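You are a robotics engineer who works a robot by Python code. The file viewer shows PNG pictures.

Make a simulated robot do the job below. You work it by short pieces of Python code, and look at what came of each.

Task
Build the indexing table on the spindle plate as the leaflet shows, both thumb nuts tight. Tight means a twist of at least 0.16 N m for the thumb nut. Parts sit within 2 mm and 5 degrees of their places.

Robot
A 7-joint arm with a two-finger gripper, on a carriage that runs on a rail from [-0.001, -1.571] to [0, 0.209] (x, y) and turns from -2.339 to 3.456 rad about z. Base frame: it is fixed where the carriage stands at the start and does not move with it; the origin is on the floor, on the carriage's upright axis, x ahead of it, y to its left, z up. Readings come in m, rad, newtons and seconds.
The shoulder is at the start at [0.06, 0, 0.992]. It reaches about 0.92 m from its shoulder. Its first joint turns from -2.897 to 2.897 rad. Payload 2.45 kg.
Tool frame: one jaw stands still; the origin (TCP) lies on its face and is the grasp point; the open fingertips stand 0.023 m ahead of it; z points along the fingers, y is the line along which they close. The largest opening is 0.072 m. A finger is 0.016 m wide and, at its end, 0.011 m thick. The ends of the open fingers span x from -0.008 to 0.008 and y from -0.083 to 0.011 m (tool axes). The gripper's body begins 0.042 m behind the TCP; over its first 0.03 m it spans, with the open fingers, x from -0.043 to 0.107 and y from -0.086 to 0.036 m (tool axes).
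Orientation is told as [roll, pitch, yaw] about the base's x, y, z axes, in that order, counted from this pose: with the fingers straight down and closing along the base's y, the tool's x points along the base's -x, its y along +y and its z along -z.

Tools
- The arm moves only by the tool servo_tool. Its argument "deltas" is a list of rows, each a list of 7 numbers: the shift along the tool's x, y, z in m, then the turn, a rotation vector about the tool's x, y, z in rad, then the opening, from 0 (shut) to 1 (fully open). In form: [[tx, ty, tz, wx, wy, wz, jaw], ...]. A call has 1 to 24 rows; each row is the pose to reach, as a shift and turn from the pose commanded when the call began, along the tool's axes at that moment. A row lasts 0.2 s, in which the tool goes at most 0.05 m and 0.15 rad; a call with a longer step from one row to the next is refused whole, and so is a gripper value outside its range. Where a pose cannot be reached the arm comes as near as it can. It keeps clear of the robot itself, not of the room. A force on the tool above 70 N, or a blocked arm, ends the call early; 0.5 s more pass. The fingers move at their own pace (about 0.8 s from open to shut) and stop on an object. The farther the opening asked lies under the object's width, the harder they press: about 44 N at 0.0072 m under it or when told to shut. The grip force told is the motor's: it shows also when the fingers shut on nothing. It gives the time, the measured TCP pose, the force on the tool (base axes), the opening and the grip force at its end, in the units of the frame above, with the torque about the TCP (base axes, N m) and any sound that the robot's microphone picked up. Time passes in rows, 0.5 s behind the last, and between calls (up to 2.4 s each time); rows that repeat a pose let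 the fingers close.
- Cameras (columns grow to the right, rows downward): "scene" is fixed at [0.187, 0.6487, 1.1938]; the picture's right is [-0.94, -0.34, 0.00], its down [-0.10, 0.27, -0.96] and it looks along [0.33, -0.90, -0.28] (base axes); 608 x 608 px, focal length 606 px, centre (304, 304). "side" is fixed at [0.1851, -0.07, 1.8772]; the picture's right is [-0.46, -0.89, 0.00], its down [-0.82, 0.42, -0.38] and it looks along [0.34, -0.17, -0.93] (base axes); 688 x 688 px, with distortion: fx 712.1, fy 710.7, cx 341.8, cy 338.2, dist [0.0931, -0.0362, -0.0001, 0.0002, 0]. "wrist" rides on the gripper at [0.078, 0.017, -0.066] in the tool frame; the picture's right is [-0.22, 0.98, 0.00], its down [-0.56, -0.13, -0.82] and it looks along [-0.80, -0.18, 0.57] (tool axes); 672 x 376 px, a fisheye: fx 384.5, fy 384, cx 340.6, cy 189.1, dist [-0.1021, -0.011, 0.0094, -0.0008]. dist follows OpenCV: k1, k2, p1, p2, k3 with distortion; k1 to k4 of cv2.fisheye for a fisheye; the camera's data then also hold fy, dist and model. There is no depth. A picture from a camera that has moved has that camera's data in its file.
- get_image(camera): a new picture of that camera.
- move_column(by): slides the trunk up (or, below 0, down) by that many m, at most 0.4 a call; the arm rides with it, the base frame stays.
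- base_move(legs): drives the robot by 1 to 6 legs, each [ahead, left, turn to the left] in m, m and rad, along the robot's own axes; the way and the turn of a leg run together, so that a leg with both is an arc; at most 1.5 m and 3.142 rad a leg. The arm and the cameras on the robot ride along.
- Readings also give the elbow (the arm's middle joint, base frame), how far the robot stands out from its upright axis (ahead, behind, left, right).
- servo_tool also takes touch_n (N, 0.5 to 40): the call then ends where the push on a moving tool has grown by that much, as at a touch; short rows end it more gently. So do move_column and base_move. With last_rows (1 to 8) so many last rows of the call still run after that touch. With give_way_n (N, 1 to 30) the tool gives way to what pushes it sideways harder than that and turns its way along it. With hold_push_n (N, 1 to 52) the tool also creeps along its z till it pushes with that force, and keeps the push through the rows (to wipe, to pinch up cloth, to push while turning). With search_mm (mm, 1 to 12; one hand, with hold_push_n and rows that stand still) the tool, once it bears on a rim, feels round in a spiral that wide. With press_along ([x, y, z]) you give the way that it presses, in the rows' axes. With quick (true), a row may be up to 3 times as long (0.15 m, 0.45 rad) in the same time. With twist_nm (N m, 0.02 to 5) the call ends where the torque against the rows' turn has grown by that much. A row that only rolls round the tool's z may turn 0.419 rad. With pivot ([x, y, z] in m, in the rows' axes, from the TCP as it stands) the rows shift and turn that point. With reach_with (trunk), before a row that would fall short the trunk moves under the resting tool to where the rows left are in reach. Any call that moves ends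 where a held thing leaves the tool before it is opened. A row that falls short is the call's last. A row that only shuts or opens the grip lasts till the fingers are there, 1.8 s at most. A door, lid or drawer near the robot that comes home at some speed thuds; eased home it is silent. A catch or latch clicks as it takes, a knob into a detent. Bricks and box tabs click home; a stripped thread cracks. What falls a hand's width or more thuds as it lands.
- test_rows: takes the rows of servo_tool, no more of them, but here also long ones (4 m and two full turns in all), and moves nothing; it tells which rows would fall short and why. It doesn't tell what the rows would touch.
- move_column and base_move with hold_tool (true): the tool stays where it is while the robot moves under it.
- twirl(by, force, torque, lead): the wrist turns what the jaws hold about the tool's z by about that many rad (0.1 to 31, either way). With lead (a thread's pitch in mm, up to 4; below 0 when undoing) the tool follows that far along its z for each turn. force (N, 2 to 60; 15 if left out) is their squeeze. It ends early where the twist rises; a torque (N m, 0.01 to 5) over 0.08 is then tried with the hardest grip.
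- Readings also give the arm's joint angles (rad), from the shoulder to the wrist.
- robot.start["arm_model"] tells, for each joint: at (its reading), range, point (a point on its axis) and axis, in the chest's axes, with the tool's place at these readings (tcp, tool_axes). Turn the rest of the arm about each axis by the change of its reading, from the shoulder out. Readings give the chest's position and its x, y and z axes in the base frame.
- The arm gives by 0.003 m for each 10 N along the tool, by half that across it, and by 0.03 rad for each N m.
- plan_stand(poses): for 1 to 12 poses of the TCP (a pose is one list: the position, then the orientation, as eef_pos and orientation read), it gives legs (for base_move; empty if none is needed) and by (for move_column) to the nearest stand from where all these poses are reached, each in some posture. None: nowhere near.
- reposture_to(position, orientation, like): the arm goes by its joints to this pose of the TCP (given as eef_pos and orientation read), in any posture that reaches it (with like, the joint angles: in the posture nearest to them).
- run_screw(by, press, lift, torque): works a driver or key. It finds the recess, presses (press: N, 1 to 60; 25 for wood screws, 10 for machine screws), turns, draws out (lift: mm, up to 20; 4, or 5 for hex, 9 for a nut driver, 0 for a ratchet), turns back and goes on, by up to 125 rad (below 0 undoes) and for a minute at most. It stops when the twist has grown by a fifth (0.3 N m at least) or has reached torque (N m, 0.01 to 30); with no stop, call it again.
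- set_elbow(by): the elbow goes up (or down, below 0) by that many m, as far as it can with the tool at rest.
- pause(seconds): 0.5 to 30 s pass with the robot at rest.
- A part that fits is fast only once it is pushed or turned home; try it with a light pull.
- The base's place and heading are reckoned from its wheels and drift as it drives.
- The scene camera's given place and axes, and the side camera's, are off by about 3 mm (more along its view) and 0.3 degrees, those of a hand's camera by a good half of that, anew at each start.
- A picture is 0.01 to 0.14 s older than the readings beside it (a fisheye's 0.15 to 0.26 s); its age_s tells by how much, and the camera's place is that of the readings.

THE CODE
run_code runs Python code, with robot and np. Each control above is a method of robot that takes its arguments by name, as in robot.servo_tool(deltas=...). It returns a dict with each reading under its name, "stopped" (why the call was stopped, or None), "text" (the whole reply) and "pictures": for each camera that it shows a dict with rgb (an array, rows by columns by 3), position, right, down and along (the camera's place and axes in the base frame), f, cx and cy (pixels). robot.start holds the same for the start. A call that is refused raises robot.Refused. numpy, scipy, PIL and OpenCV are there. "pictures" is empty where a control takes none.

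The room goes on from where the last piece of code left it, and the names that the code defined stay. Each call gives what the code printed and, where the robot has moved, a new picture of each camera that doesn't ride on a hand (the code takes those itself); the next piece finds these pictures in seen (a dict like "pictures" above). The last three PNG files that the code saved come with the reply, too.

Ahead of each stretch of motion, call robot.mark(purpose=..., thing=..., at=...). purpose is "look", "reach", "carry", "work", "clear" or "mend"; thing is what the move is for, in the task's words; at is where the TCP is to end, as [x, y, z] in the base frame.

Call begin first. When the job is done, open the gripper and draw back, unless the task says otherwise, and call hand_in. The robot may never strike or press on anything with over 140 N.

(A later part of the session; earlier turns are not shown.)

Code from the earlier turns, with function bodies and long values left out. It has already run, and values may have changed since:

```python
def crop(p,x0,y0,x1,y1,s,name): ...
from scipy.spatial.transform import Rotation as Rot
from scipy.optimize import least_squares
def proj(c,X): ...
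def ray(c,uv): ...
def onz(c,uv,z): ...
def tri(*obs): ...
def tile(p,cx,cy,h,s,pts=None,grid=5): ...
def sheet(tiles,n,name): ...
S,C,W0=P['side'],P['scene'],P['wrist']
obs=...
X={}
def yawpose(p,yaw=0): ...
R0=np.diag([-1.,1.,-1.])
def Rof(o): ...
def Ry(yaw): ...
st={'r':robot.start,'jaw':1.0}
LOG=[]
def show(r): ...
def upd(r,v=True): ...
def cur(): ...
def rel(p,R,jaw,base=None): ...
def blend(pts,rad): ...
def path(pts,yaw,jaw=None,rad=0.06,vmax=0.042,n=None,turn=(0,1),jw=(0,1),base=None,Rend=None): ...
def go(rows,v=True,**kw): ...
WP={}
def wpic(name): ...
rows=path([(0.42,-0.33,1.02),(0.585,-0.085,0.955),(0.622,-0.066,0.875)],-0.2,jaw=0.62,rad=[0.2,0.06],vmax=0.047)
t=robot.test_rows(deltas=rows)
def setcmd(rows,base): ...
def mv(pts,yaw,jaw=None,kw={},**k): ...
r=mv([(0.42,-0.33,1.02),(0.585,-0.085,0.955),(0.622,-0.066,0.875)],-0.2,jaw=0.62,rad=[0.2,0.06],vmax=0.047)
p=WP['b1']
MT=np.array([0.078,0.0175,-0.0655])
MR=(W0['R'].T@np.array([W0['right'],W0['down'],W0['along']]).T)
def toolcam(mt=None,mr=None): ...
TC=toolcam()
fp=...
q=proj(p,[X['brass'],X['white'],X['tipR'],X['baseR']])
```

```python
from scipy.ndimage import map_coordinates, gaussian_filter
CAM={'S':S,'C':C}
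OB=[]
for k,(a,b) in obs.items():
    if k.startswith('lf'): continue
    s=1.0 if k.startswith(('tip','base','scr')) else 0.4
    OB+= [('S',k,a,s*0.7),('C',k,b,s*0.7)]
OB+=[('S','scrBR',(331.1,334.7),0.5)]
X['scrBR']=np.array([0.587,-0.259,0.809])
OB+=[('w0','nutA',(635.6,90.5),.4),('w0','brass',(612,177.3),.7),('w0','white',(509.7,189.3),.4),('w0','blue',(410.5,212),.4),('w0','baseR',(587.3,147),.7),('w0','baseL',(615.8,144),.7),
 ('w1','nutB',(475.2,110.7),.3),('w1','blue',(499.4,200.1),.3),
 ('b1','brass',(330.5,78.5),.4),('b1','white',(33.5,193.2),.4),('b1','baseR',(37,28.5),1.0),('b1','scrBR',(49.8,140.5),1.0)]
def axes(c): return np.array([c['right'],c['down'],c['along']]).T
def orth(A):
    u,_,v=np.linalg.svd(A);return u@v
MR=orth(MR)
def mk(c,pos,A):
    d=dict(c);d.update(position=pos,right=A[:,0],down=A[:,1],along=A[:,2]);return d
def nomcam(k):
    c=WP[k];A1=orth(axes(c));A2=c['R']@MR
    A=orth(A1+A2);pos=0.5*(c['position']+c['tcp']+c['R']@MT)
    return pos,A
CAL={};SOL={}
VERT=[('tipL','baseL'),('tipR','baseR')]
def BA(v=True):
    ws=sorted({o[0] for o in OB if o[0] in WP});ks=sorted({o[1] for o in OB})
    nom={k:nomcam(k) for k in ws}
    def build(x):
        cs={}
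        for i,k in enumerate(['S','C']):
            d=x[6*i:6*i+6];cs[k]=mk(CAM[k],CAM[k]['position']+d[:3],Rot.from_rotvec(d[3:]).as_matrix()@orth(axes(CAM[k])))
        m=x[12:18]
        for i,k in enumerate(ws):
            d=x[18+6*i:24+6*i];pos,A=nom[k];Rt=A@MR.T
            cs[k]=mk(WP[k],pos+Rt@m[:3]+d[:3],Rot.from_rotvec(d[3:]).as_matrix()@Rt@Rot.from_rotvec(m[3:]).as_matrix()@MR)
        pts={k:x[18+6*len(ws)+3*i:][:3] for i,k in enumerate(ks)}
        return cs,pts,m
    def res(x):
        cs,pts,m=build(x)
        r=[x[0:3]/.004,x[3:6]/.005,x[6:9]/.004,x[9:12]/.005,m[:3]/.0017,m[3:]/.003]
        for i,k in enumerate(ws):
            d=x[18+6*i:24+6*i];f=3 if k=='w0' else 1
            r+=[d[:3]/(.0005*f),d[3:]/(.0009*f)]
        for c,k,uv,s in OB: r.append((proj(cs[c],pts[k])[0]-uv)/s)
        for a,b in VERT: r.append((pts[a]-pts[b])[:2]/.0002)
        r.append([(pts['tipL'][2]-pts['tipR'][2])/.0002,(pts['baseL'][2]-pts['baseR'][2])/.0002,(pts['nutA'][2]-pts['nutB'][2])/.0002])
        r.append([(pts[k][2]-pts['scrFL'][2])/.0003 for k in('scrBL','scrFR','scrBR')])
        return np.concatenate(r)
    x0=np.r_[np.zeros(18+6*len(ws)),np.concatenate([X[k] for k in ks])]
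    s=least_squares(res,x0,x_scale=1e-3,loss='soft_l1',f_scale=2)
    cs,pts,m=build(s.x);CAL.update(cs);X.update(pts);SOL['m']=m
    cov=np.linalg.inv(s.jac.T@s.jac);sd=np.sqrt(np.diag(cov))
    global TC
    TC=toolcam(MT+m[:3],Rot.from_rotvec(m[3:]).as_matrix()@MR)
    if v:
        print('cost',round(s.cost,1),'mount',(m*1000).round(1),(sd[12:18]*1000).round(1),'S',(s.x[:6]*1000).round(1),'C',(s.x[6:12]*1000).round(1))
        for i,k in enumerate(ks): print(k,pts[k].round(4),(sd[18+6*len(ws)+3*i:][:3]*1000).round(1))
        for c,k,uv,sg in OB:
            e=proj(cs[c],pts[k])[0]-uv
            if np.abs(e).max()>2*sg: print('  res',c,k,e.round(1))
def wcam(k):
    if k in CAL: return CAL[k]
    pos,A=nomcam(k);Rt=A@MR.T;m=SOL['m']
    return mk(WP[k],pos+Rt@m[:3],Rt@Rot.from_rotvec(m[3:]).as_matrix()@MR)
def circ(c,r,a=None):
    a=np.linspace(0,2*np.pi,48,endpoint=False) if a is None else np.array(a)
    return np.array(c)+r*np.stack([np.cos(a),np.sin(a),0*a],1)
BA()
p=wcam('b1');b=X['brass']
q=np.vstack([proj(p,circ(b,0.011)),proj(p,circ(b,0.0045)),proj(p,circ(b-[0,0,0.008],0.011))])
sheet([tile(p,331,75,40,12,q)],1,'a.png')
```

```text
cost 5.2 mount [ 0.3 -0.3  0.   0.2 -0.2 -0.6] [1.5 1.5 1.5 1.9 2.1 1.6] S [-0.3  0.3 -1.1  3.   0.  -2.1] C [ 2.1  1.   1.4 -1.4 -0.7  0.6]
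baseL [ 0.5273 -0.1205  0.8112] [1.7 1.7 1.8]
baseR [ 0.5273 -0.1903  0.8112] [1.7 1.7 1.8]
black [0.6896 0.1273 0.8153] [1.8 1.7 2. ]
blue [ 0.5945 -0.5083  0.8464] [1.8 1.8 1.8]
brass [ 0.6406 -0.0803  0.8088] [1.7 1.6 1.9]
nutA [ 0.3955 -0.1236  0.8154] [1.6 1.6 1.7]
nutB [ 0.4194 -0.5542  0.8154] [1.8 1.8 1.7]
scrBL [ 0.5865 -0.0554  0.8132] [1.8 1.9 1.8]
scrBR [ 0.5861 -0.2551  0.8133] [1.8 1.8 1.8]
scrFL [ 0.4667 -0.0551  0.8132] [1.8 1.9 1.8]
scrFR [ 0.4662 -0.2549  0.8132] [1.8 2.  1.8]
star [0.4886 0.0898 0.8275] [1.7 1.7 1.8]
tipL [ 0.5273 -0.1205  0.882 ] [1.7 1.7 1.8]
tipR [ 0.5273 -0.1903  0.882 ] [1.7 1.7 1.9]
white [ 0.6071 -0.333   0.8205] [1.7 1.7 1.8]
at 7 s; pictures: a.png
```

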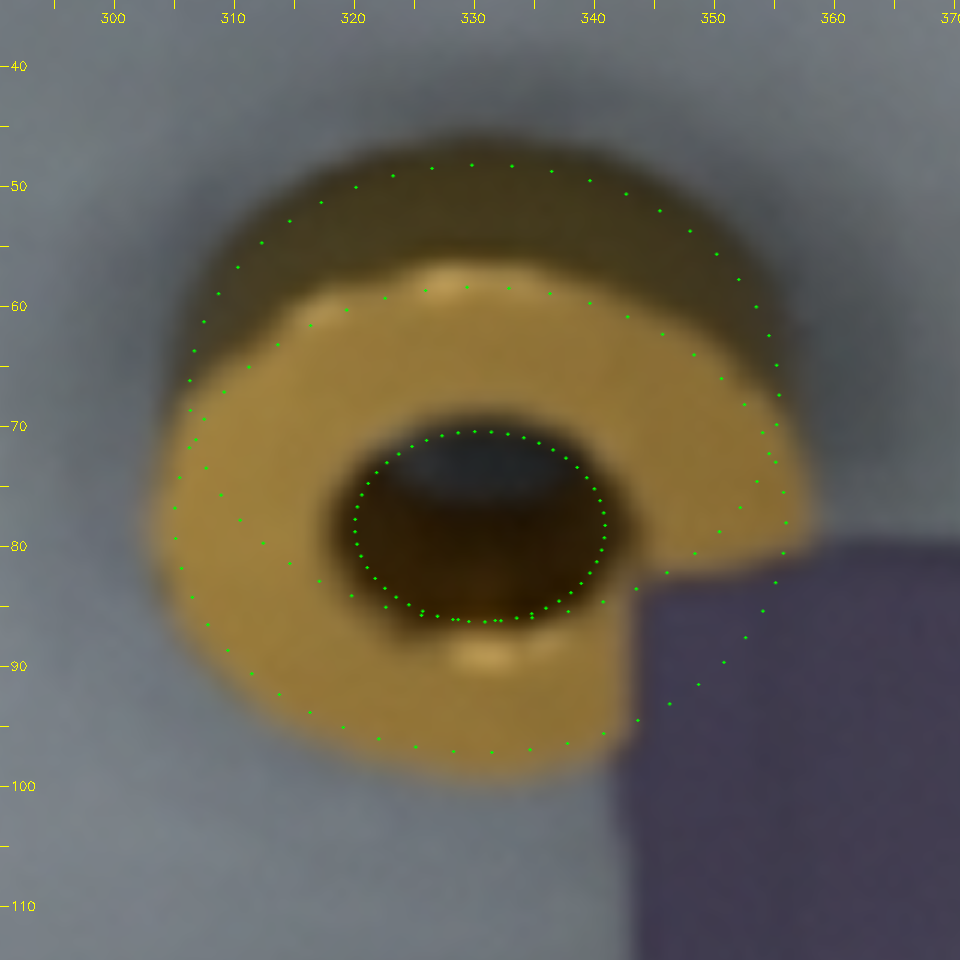

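```python
def toolpose(k):
    c=wcam(k);Rt=axes(c)@axes(TC).T;return c['position']-Rt@TC['position'],Rt
pt,Rt=toolpose('b1');print(pt,cur()[0],st['cmd'][0])
def fing(w): return np.array([(x,y,z) for z in(0.023,) for x in(-.008,.008) for y in(0,.011,-w,-w-.011)]+[(x,y,-0.042) for x in(-.02,.02) for y in (0.036,-0.086)])
SC={}
SC['b1']=seen['scene']
def scam(p): 
    d=dict(CAL['C']);d['rgb']=p['rgb'];return d
def sdcam(p): 
    d=dict(CAL['S']);d['rgb']=p['rgb'];return d
q=proj(CAL['C'],pt+fing(0.045)@Rt.T);print(q.round(1))
sheet([tile(SC['b1'],203,358,30,20,q)],1,'a.png')
```

```text
[ 0.62131148 -0.06685354  0.87401776] [ 0.6211 -0.0674  0.8736] [ 0.622 -0.066  0.875]
[[189.3 369.6]
 [184.2 372.1]
 [209.2 359.9]
 [213.8 357.7]
 [197.7 371.8]
 [192.6 374.3]
 [217.4 361.9]
 [222.  359.6]
 [162.9 333.2]
 [218.3 311.3]
 [184.5 338.1]
 [238.8 315.2]]
at 7 s; pictures: a.png
```

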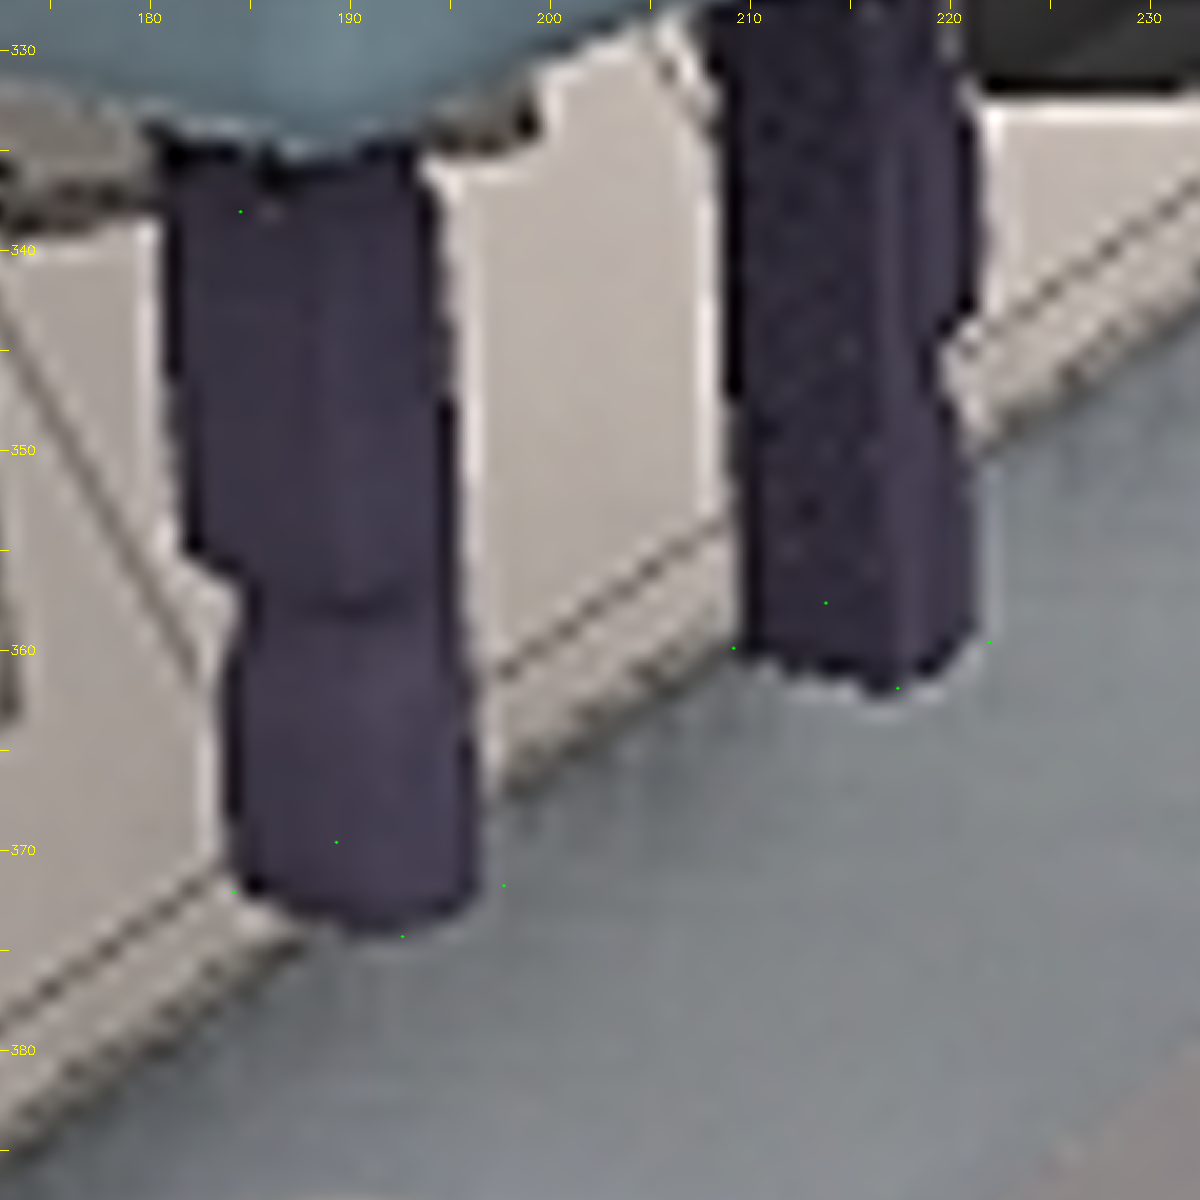

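```python
ZT=0.801
def ty(yaw): return np.array([-np.sin(yaw),np.cos(yaw),0])
def sync(k): st['cmd']=toolpose(k)
def grip(j,v=True):
    return go([[0,0,0,0,0,0,j]],v)
sync('b1')
g=X['brass']+0.0135*ty(-0.2);g[2]=ZT+0.0255
robot.mark(purpose='reach',thing='brass spacer',at=list(g))
mv([g+[0,0,0.022],g],-0.2,jaw=0.5,rad=0.02,vmax=0.016)
wpic('b2')
r=grip(0.15)
p=wpic('b3');SC['b3']=robot.get_image(camera='scene')['pictures']['scene']
sheet([tile(WP['b2'],300,110,75,5,grid=10),tile(p,300,110,75,5,grid=10)],2,'a.png')
```

```text
{'time': 8.5, 'eef_pos': [0.645, -0.0672, 0.827], 'orientation': [-0.001, -0.001, -0.203], 'contact_force': [0.0, 1.2, -0.2], 'moment': [-0.01, 0.01, 0.03], 'gripper_width': 0.0361, 'grip_force': 0.0, 'stopped': None}
rows 6 meas-cmd mm [ 1.7 -0.1  0.5] rot [-0.0012 -0.0008 -0.003 ]
cam in tool [ 0.0784  0.017  -0.0644] [-0.8    -0.1789  0.5728]
{'time': 9.5, 'eef_pos': [0.6449, -0.0672, 0.8271], 'orientation': [-0.001, -0.001, -0.203], 'contact_force': [-0.1, -0.5, 0.6], 'moment': [0.01, -0.04, -0.03], 'gripper_width': 0.0219, 'grip_force': 43.9, 'stopped': None}
cam in tool [ 0.0784  0.0169 -0.0643] [-0.8    -0.1789  0.5729]
at 10 s; pictures: scene, side, a.png
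```

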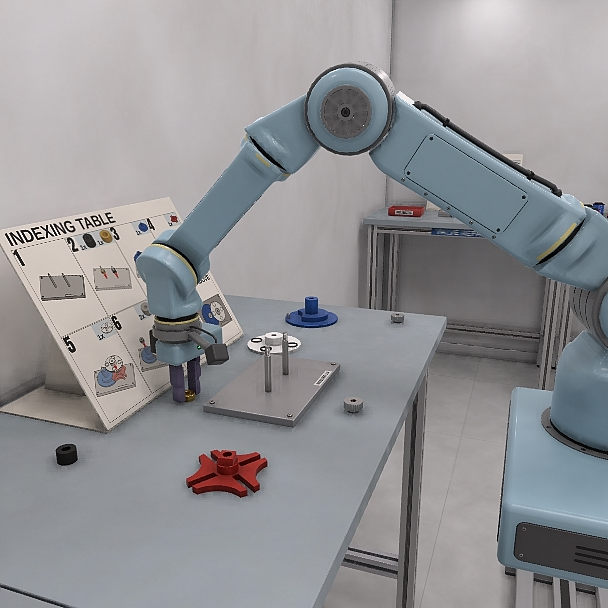

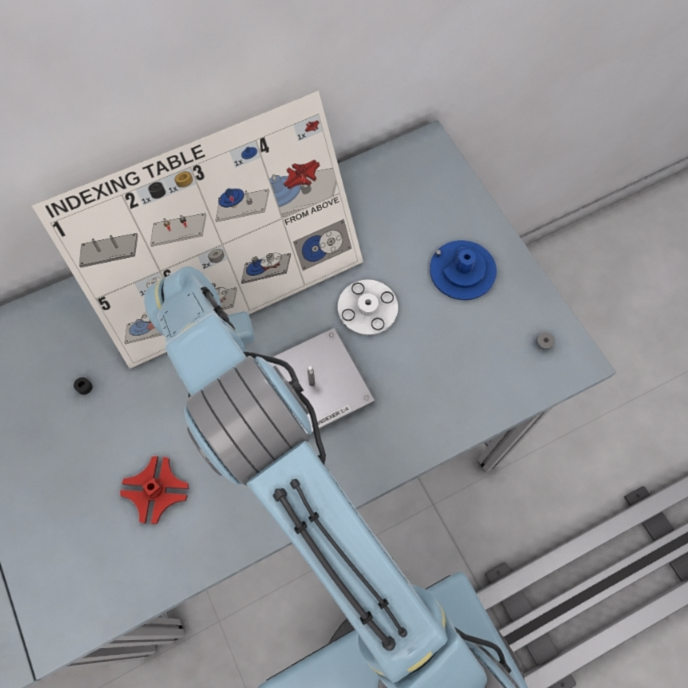

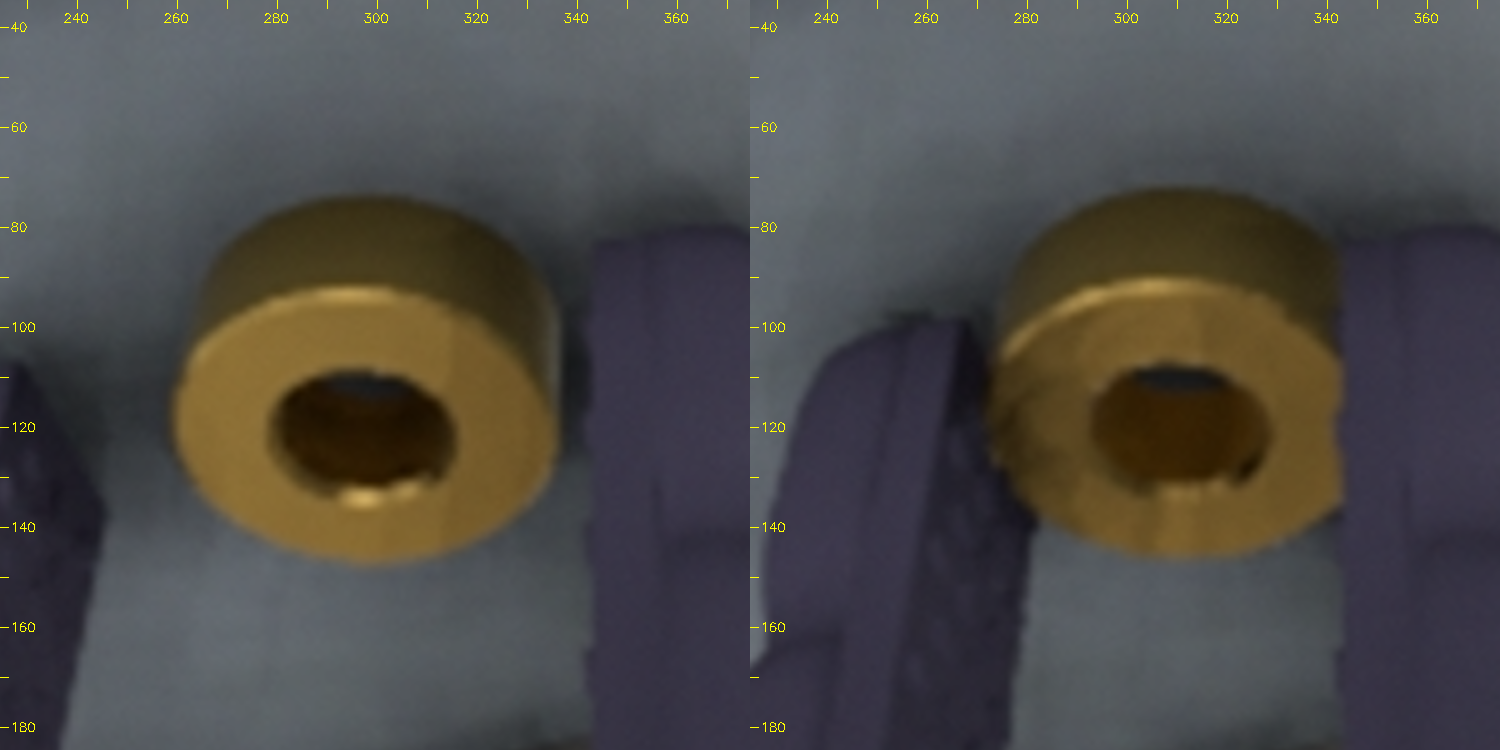

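```python
def edges(cam,pts,nrm,h=3.0):
    im=cam['rgb'].astype(float);im=np.stack([gaussian_filter(im[...,i],0.6) for i in range(3)],-1)
    q=proj(cam,pts);out=[];t=np.arange(-h,h+.01,0.1)
    for a,n in zip(q,nrm):
        xs=a[0]+t*n[0];ys=a[1]+t*n[1]
        v=np.stack([map_coordinates(im[int(ys.min())-4 if ys.min()>4 else 0:int(ys.max())+6,int(xs.min())-4 if xs.min()>4 else 0:int(xs.max())+6,i],[ys-(int(ys.min())-4 if ys.min()>4 else 0),xs-(int(xs.min())-4 if xs.min()>4 else 0)],order=3,mode='nearest') for i in range(3)],1)
        g=np.linalg.norm(np.gradient(v,axis=0),axis=1);i=g.argmax()
        out.append((a+t[i]*n,g[i]*10 if 0<i<len(t)-1 else 0))
    return np.array([o[0] for o in out]),np.array([o[1] for o in out])
def fitc(cam,c0,arcs,free=(0,1),fr=False,h=3.0,gmin=3,up=1):
    # arcs: (dz,r,a0,a1) degrees, in the camera's parent frame; free: coords fitted; fr: radii fitted
    c=np.array(c0,float);rs=np.array([a[1] for a in arcs])
    an=[np.radians(np.arange(a[2],a[3]+.1,4)) for a in arcs]
    def model(c,rs,da=0): return np.vstack([circ(c+[0,0,a[0]],r,t+da) for a,r,t in zip(arcs,rs,an)])
    for it in range(3):
        pts=model(c,rs);tg=proj(cam,model(c,rs,0.01))-proj(cam,pts);tg/=np.linalg.norm(tg,axis=1,keepdims=True);n=np.stack([tg[:,1],-tg[:,0]],1)
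        e,g=edges(cam,pts,n,h if it==0 else min(h,2));ok=g>gmin
        def un(x):
            cc=c.copy();cc[list(free)]=x[:len(free)];return cc,(x[len(free):] if fr else rs)
        s=least_squares(lambda x:((proj(cam,model(*un(x)))-e)*n).sum(1)[ok],np.r_[c[list(free)],rs if fr else []],x_scale=1e-3,loss='soft_l1',f_scale=0.3)
        c,rs=un(s.x)
    print('fit',c.round(4),'r',np.round(rs,4),'rms',np.sqrt(np.mean(s.fun**2)).round(2),'n',ok.sum(),'/',len(ok))
    return c,proj(cam,model(c,rs))
def tcam(k):
    d=dict(TC);d['rgb']=WP[k]['rgb'];return d
c1,q1=fitc(wcam('b1'),X['brass'],[(0,.012,-60,40),(0,.012,100,300)],fr=False)
OB[:]=[o for o in OB if o[:2]!=('b1','brass')]+[('b1','brass',proj(wcam('b1'),c1)[0],0.25)]
c2,q2=fitc(wcam('b2'),onz(wcam('b2'),(297.5,120.5),X['brass'][2])[0],[(0,.012,0,356)])
OB+=[('b2','brass',proj(wcam('b2'),c2)[0],0.25)]
BA()
zt=toolpose('b2')[0][2]-X['brass'][2];print('top below tcp',zt)
hb,q3=fitc(tcam('b3'),onz(TC,(310.5,119),zt)[0],[(0,.012,-50,50),(0,.012,120,230),(0.008,.012,-60,40)])
_=fitc(tcam('b3'),hb,[(0,.012,-50,50),(0,.012,120,230),(0.008,.012,-60,40)],fr=True)
_=fitc(tcam('b2'),onz(TC,(297.5,120.5),zt)[0],[(0,.012,0,356)],free=(0,1,2))
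sheet([tile(WP['b2'],300,110,50,7,q2,grid=10),tile(WP['b3'],305,110,50,7,q3,grid=10)],2,'a.png')
```

```text
fit [ 0.6408 -0.0803  0.8088] r [0.012 0.012] rms 0.4 n 68 / 77
fit [ 0.6415 -0.0808  0.8088] r [0.012] rms 0.46 n 84 / 90
cost 5.5 mount [ 0.3 -0.4  0.1  0.3 -0.8 -0.7] [1.5 1.5 1.5 1.9 2.  1.6] S [-0.3  0.3 -0.9  3.1 -0.2 -2.3] C [ 2.3  1.   1.5 -1.3 -1.4  0.4]
baseL [ 0.5275 -0.1205  0.8115] [1.7 1.7 1.7]
baseR [ 0.5276 -0.1903  0.8115] [1.6 1.7 1.7]
black [0.6899 0.1273 0.8158] [1.8 1.7 1.9]
blue [ 0.5947 -0.5083  0.8467] [1.8 1.8 1.8]
brass [ 0.6408 -0.0803  0.8093] [1.6 1.6 1.8]
nutA [ 0.3958 -0.1236  0.8156] [1.6 1.6 1.7]
nutB [ 0.4196 -0.5542  0.8156] [1.8 1.8 1.7]
scrBL [ 0.5868 -0.0554  0.8135] [1.8 1.9 1.8]
scrBR [ 0.5863 -0.2551  0.8136] [1.7 1.8 1.8]
scrFL [ 0.467  -0.0551  0.8135] [1.8 1.9 1.8]
scrFR [ 0.4664 -0.2548  0.8135] [1.8 1.9 1.8]
star [0.4888 0.0898 0.8278] [1.6 1.7 1.7]
tipL [ 0.5275 -0.1205  0.8823] [1.7 1.7 1.8]
tipR [ 0.5276 -0.1903  0.8823] [1.6 1.7 1.8]
white [ 0.6073 -0.333   0.8208] [1.6 1.7 1.7]
top below tcp 0.01702872912526676
fit [ 0.0008 -0.0097  0.017 ] r [0.012 0.012 0.012] rms 0.61 n 76 / 80
fit [ 0.0012 -0.0096  0.017 ] r [0.0116 0.0124 0.0119] rms 0.36 n 74 / 80
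fit [ 0.0003 -0.0138  0.0179] r [0.012] rms 0.43 n 84 / 90
at 10 s; pictures: a.png
```

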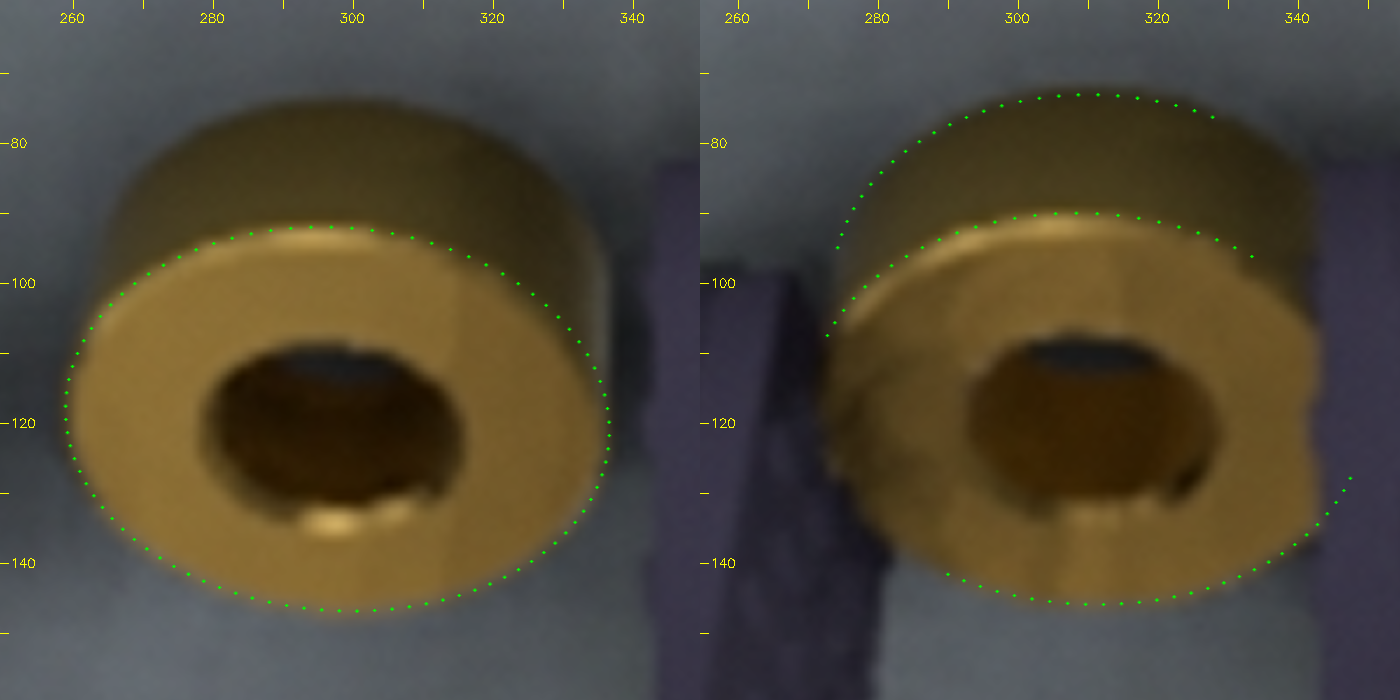

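```python
sync('b2')
def tcp_for(P3,h,yaw): return np.array(P3)-Ry(yaw)@np.array(h)
hbot=hb+[0,0,0.008]
t=tcp_for(X['tipL']+[0,0,0.02],hbot,-0.2)
robot.mark(purpose='carry',thing='brass spacer',at=[float(t[0]),float(t[1]),0.844])
c=st['cmd'][0]
mv([c+[-0.005,0,0.105],t],-0.2,rad=0.07,vmax=0.035)
p=wpic('b4');SC['b4']=robot.get_image(camera='scene')['pictures']['scene']
q=proj(wcam('b4'),[X['tipL'],X['baseL'],X['tipR'],X['baseR']]);print(q)
crop(p,0,0,672,376,2,'a.png')
sheet([tile(p,305,75,75,7,q,grid=10),tile(SC['b4'],268,340,35,15,proj(CAL['C'],[X['tipL'],X['tipR']]))],2,'b.png')
```

```text
{'time': 11.9, 'eef_pos': [0.5304, -0.1113, 0.9277], 'orientation': [-0.001, -0.001, -0.203], 'contact_force': [-1.1, 0.5, 0.8], 'moment': [-0.01, 0.01, -0.01], 'gripper_width': 0.0219, 'grip_force': 44.3, 'stopped': None}
rows 10 meas-cmd mm [ 0.1 -0.1  0.4] rot [-0.0012 -0.0008 -0.003 ]
cam in tool [ 0.0768  0.017  -0.0656] [-0.8003 -0.1799  0.572 ]
[[314.98005063  63.00916946]
 [322.83687212 -13.29047555]
 [175.78439773 124.51968994]
 [213.90128821  38.06431714]]
at 12 s; pictures: scene, side, a.png
```

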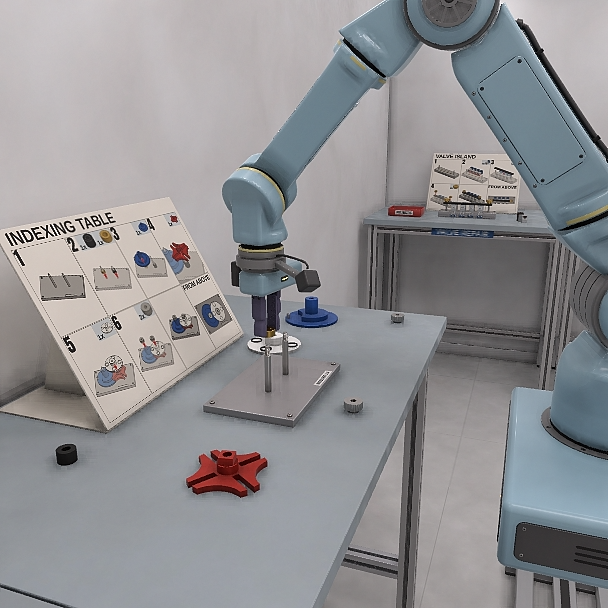

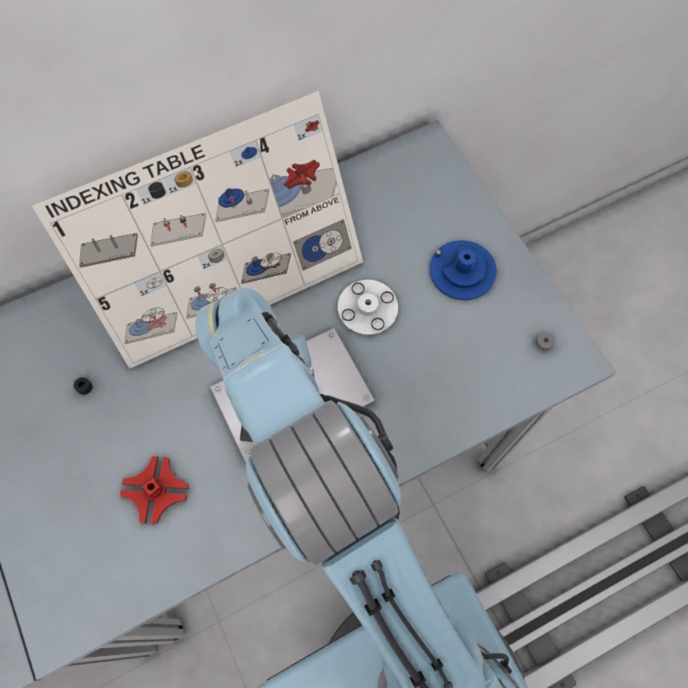

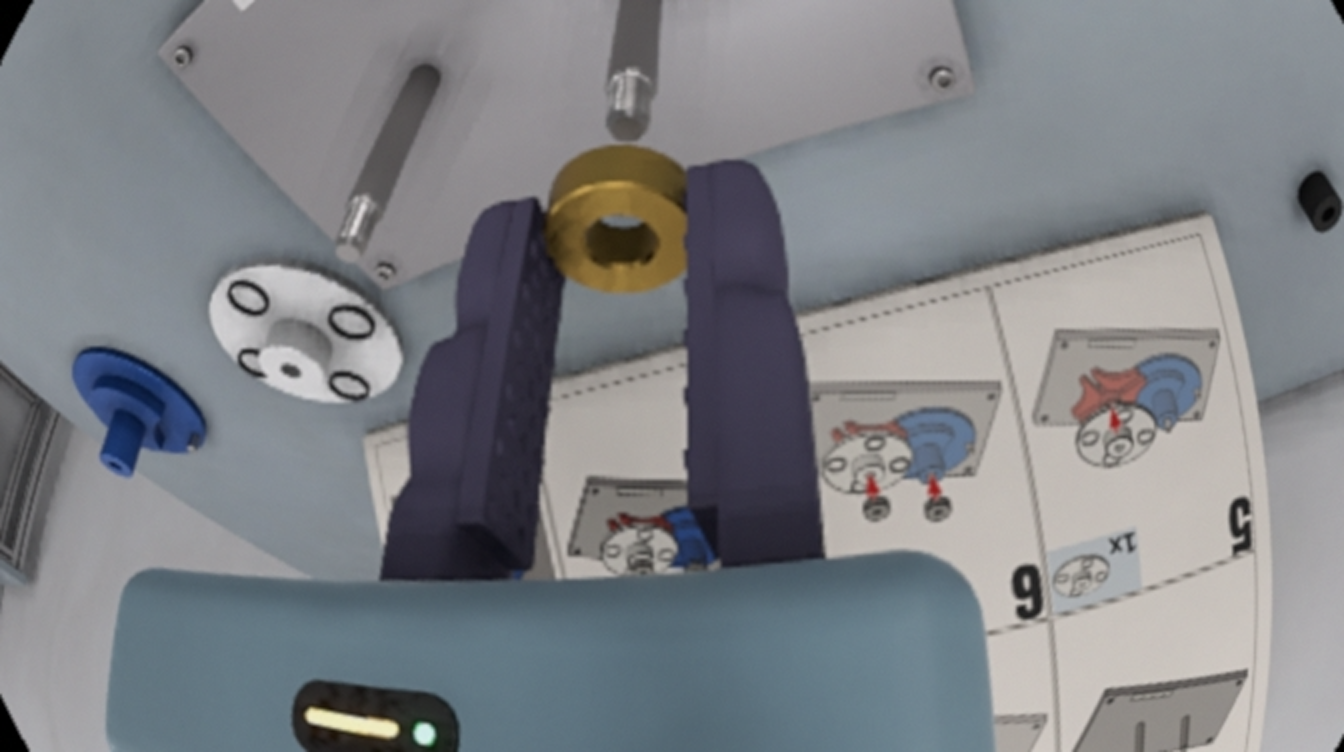

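```python
p=wcam('b4');ks=['tipL','tipR','baseR','scrFR','scrBR','scrBL','white','blue','black']
Q={k:proj(p,X[k])[0] for k in ks}
for k in ks: print(k,Q[k].round(1))
def spind(k):
    t=X[k];return np.vstack([circ(t,0.003)[::4],circ(t-[0,0,0.013],0.004)[::4]])
ql=np.vstack([proj(p,spind('tipL')),proj(p,spind('tipR')),list(Q.values())])
sheet([tile(p,Q[k][0],Q[k][1]-(8 if k.startswith('tip') else 0),24,10,ql) for k in ks],3,'a.png')
sheet([tile(SC['b4'],268,340,35,15,proj(CAL['C'],[X['tipL'],X['tipR']]))],1,'b.png')
```

```text
tipL [315.  63.]
tipR [175.8 124.5]
baseR [213.9  38.1]
scrFR [90.7 26.9]
scrBR [192.5 135.3]
scrBL [472.   38.6]
white [145.8 184.5]
blue [ 57.8 232.5]
black [663.3 106.4]
at 12 s; pictures: a.png, b.png
```

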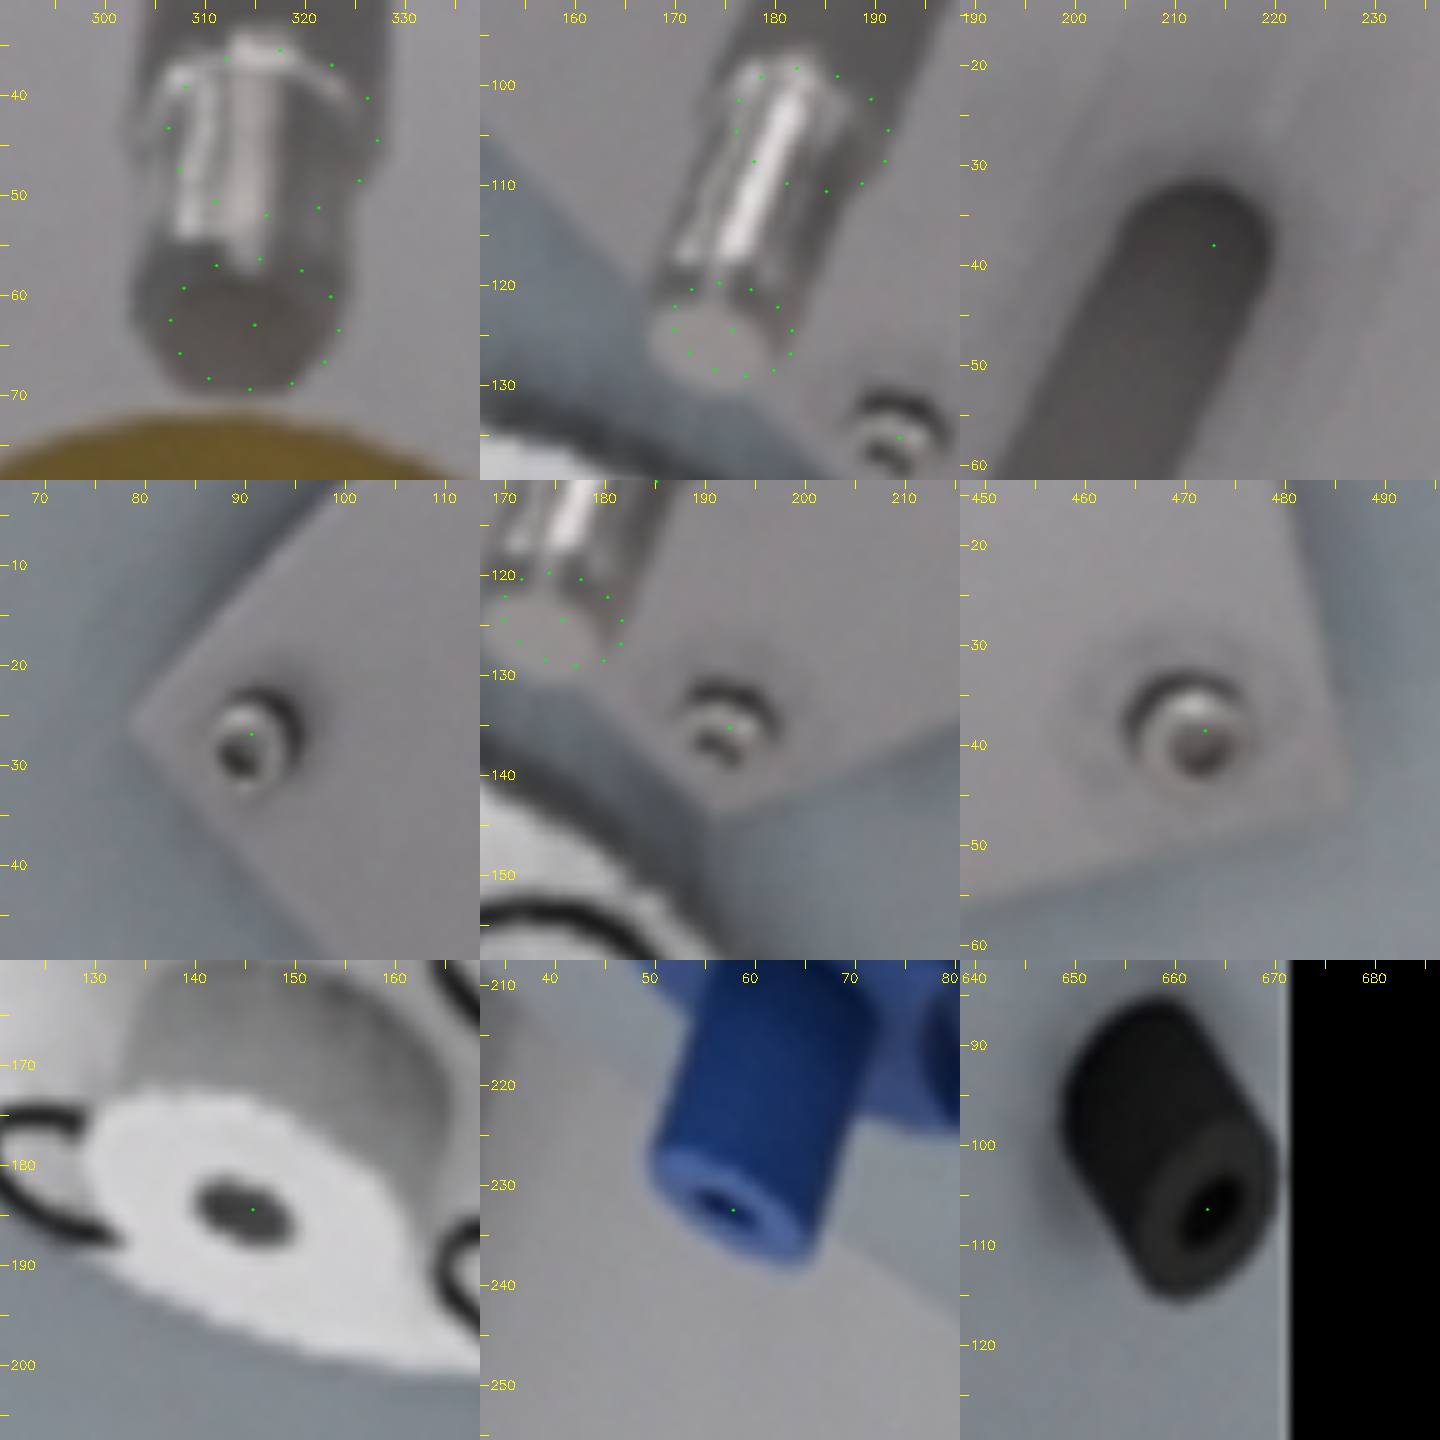

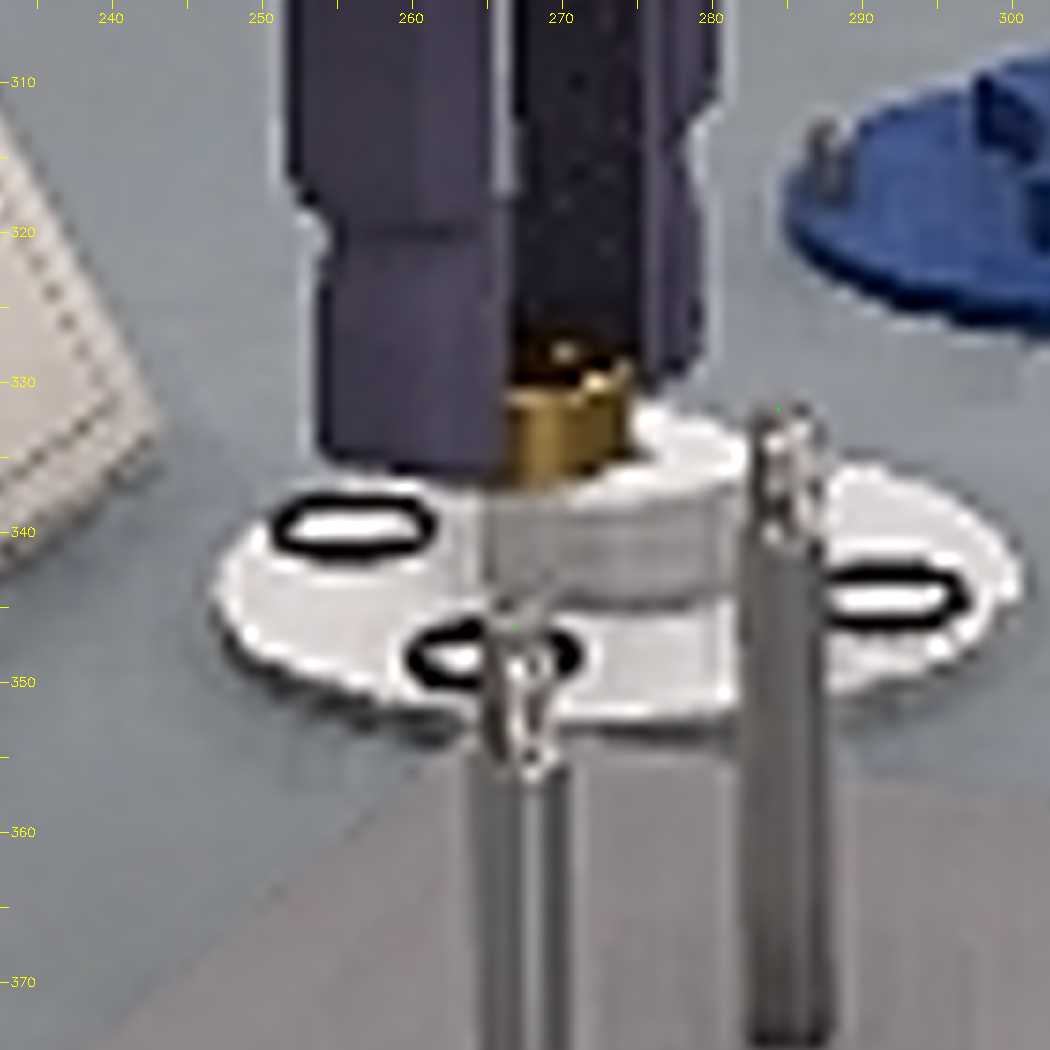

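```python
OB+=[('b4','tipL',(313.4,64.3),.5),('b4','tipR',(173.3,125.8),.4),('b4','baseR',(211.7,38.3),.6),('b4','scrFR',(89.8,27.7),1),('b4','scrBR',(191.6,136.2),1),('b4','scrBL',(471.1,39.0),1),
('b4','white',(145,184.7),.3),('b4','blue',(57.4,232.4),.4),('b4','black',(663.6,106.7),.4)]
BA()
zt=toolpose('b2')[0][2]-X['brass'][2];print('top below tcp',zt)
hb,q3=fitc(tcam('b4'),onz(TC,(310.5,119),zt)[0],[(0,.012,-50,50),(0,.012,120,230),(0.008,.012,-60,40)])
pt,Rt=toolpose('b4');print('tool',pt,Rot.from_matrix(Rt@R0.T).as_euler('xyz'));print('brass bottom',pt+Rt@(hb+[0,0,.008]),'tip',X['tipL'])
p=wcam('b4')
def spind(k):
    t=X[k];return np.vstack([circ(t,0.003)[::3],circ(t-[0,0,0.001],0.004)[::3],circ(t-[0,0,0.014],0.005)[::3],circ(t-[0,0,0.04],0.005)[::3],circ(X[k.replace('tip','base')],0.005)[::3]])
ql=np.vstack([proj(p,spind('tipL')),proj(p,spind('tipR'))])
sheet([tile(p,315,40,50,7,ql),tile(p,195,82,50,7,ql)],2,'a.png')
```

```text
cost 7.2 mount [ 0.4 -0.2  0.3  0.7 -1.1 -0.7] [1.5 1.5 1.5 1.5 1.9 1.4] S [-0.4 -0.5 -0.2  3.8  0.  -2. ] C [ 2.   1.1  2.  -1.  -1.3  0.5]
baseL [ 0.5274 -0.1205  0.8114] [1.6 1.6 1.7]
baseR [ 0.5272 -0.1907  0.8114] [1.6 1.6 1.7]
black [0.6896 0.1275 0.816 ] [1.7 1.6 1.8]
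blue [ 0.5945 -0.5084  0.8466] [1.6 1.7 1.8]
brass [ 0.6406 -0.0803  0.8093] [1.6 1.6 1.8]
nutA [ 0.3955 -0.1237  0.8157] [1.6 1.6 1.7]
nutB [ 0.4194 -0.5543  0.8157] [1.7 1.7 1.7]
scrBL [ 0.5867 -0.0555  0.8136] [1.7 1.6 1.7]
scrBR [ 0.5863 -0.2552  0.8137] [1.7 1.7 1.7]
scrFL [ 0.4668 -0.0551  0.8137] [1.7 1.8 1.7]
scrFR [ 0.4664 -0.255   0.8136] [1.7 1.8 1.7]
star [0.4886 0.0898 0.828 ] [1.6 1.6 1.7]
tipL [ 0.5274 -0.1205  0.8827] [1.6 1.5 1.7]
tipR [ 0.5272 -0.1907  0.8827] [1.6 1.6 1.7]
white [ 0.6071 -0.3331  0.8209] [1.6 1.7 1.7]
top below tcp 0.017014276021208863
fit [ 0.0011 -0.0094  0.017 ] r [0.012 0.012 0.012] rms 0.47 n 70 / 80
tool [ 0.53109345 -0.11140813  0.92758874] [-0.00151268 -0.00165574 -0.20320956]
brass bottom [ 0.5281816  -0.12042272  0.90258694] tip [ 0.52744526 -0.12053344  0.88273105]
at 12 s; pictures: a.png
```

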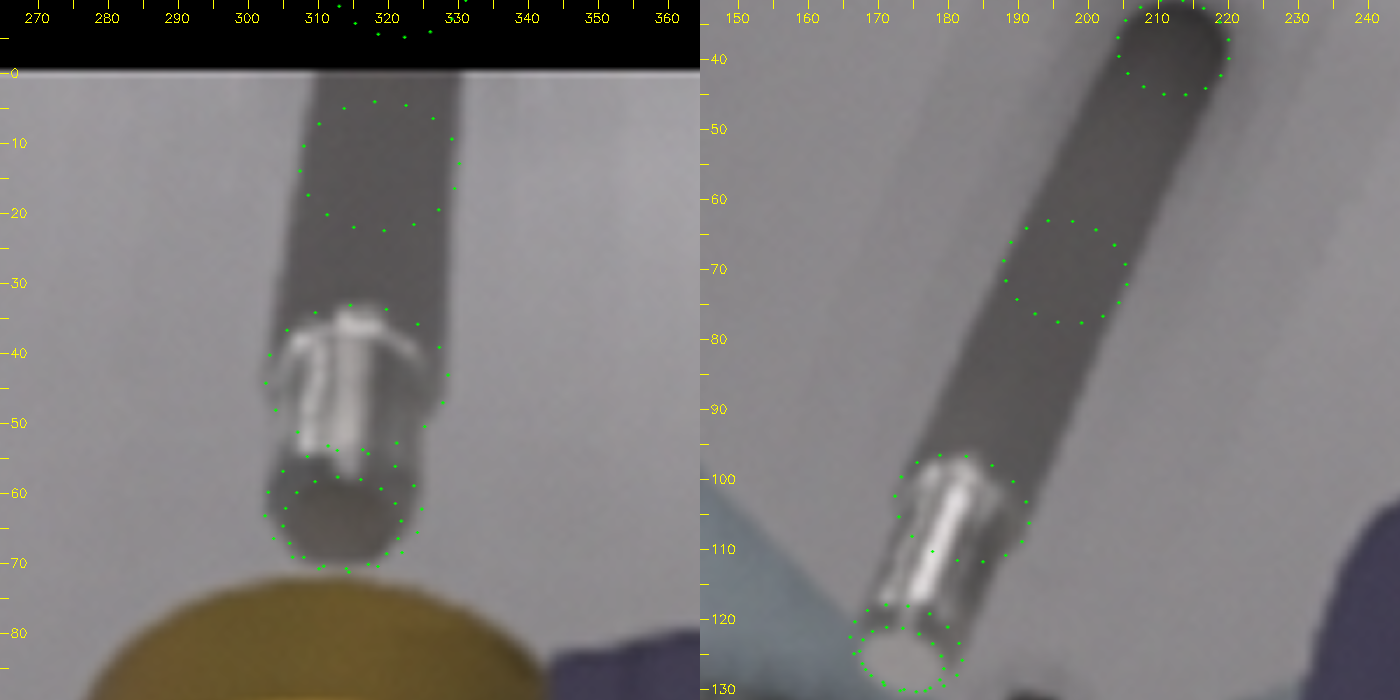

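```python
sync('b4')
t=tcp_for(X['tipL'],hb+[0,0,.008],-0.203);print(t)
e=t.copy();e[2]=0.8445
r=mv([t+[0,0,0.008],e],-0.203,rad=0.005,vmax=0.008,kw=dict(touch_n=7))
print(r['text'])
p=wpic('b5');crop(p,0,0,672,376,2,'a.png')
```

```text
[ 0.53038813 -0.11156364  0.90774532]
{'time': 15.7, 'eef_pos': [0.5299, -0.1107, 0.8588], 'orientation': [0.004, -0.008, -0.201], 'contact_force': [4.0, 2.1, -0.9], 'moment': [0.04, -0.07, 0.04], 'gripper_width': 0.0219, 'grip_force': 44.3, 'stopped': "stopped in row 13: the force on the tool changed by as much as was asked; the commanded pose now lies on the row's line, as far along as the tool got"}
rows 15 meas-cmd mm [-0.5  0.9 14.3] rot [ 0.0023 -0.0086  0.002 ]
time: 15.7
eef_pos: [0.5299, -0.1107, 0.8588]
orientation: [0.004, -0.008, -0.201]
contact_force: [4.0, 2.1, -0.9]
moment: [0.04, -0.07, 0.04]
gripper_width: 0.0219
grip_force: 44.3
joint angles: [-0.19, 0.632, -0.147, 1.97, 0.009, 0.63, -0.035]
elbow: [0.3278, -0.1035, 1.2959]
joints allow a turn about the tool's z of: [5.061, -3.84]
trunk travel left (down, up): [-0.475, 0.115]
robot x, y, heading: [-0.0016, -0.1506, 0.002]
stands out: [0.581, 0.228, 0.568, 1.632]
chest position: [0.0013, -0.1498, 0.9909]
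chest axes: [[1.0, 0.0, -0.0003], [0.0, 1.0, -0.0002], [0.0003, 0.0002, 1.0]]
stopped in row 13: the force on the tool changed by as much as was asked; the commanded pose now lies on the row's line, as far along as the tool got
cam in tool [ 0.0784  0.0168 -0.0656] [-0.7987 -0.1794  0.5744]
at 16 s; pictures: scene, side, a.png
```

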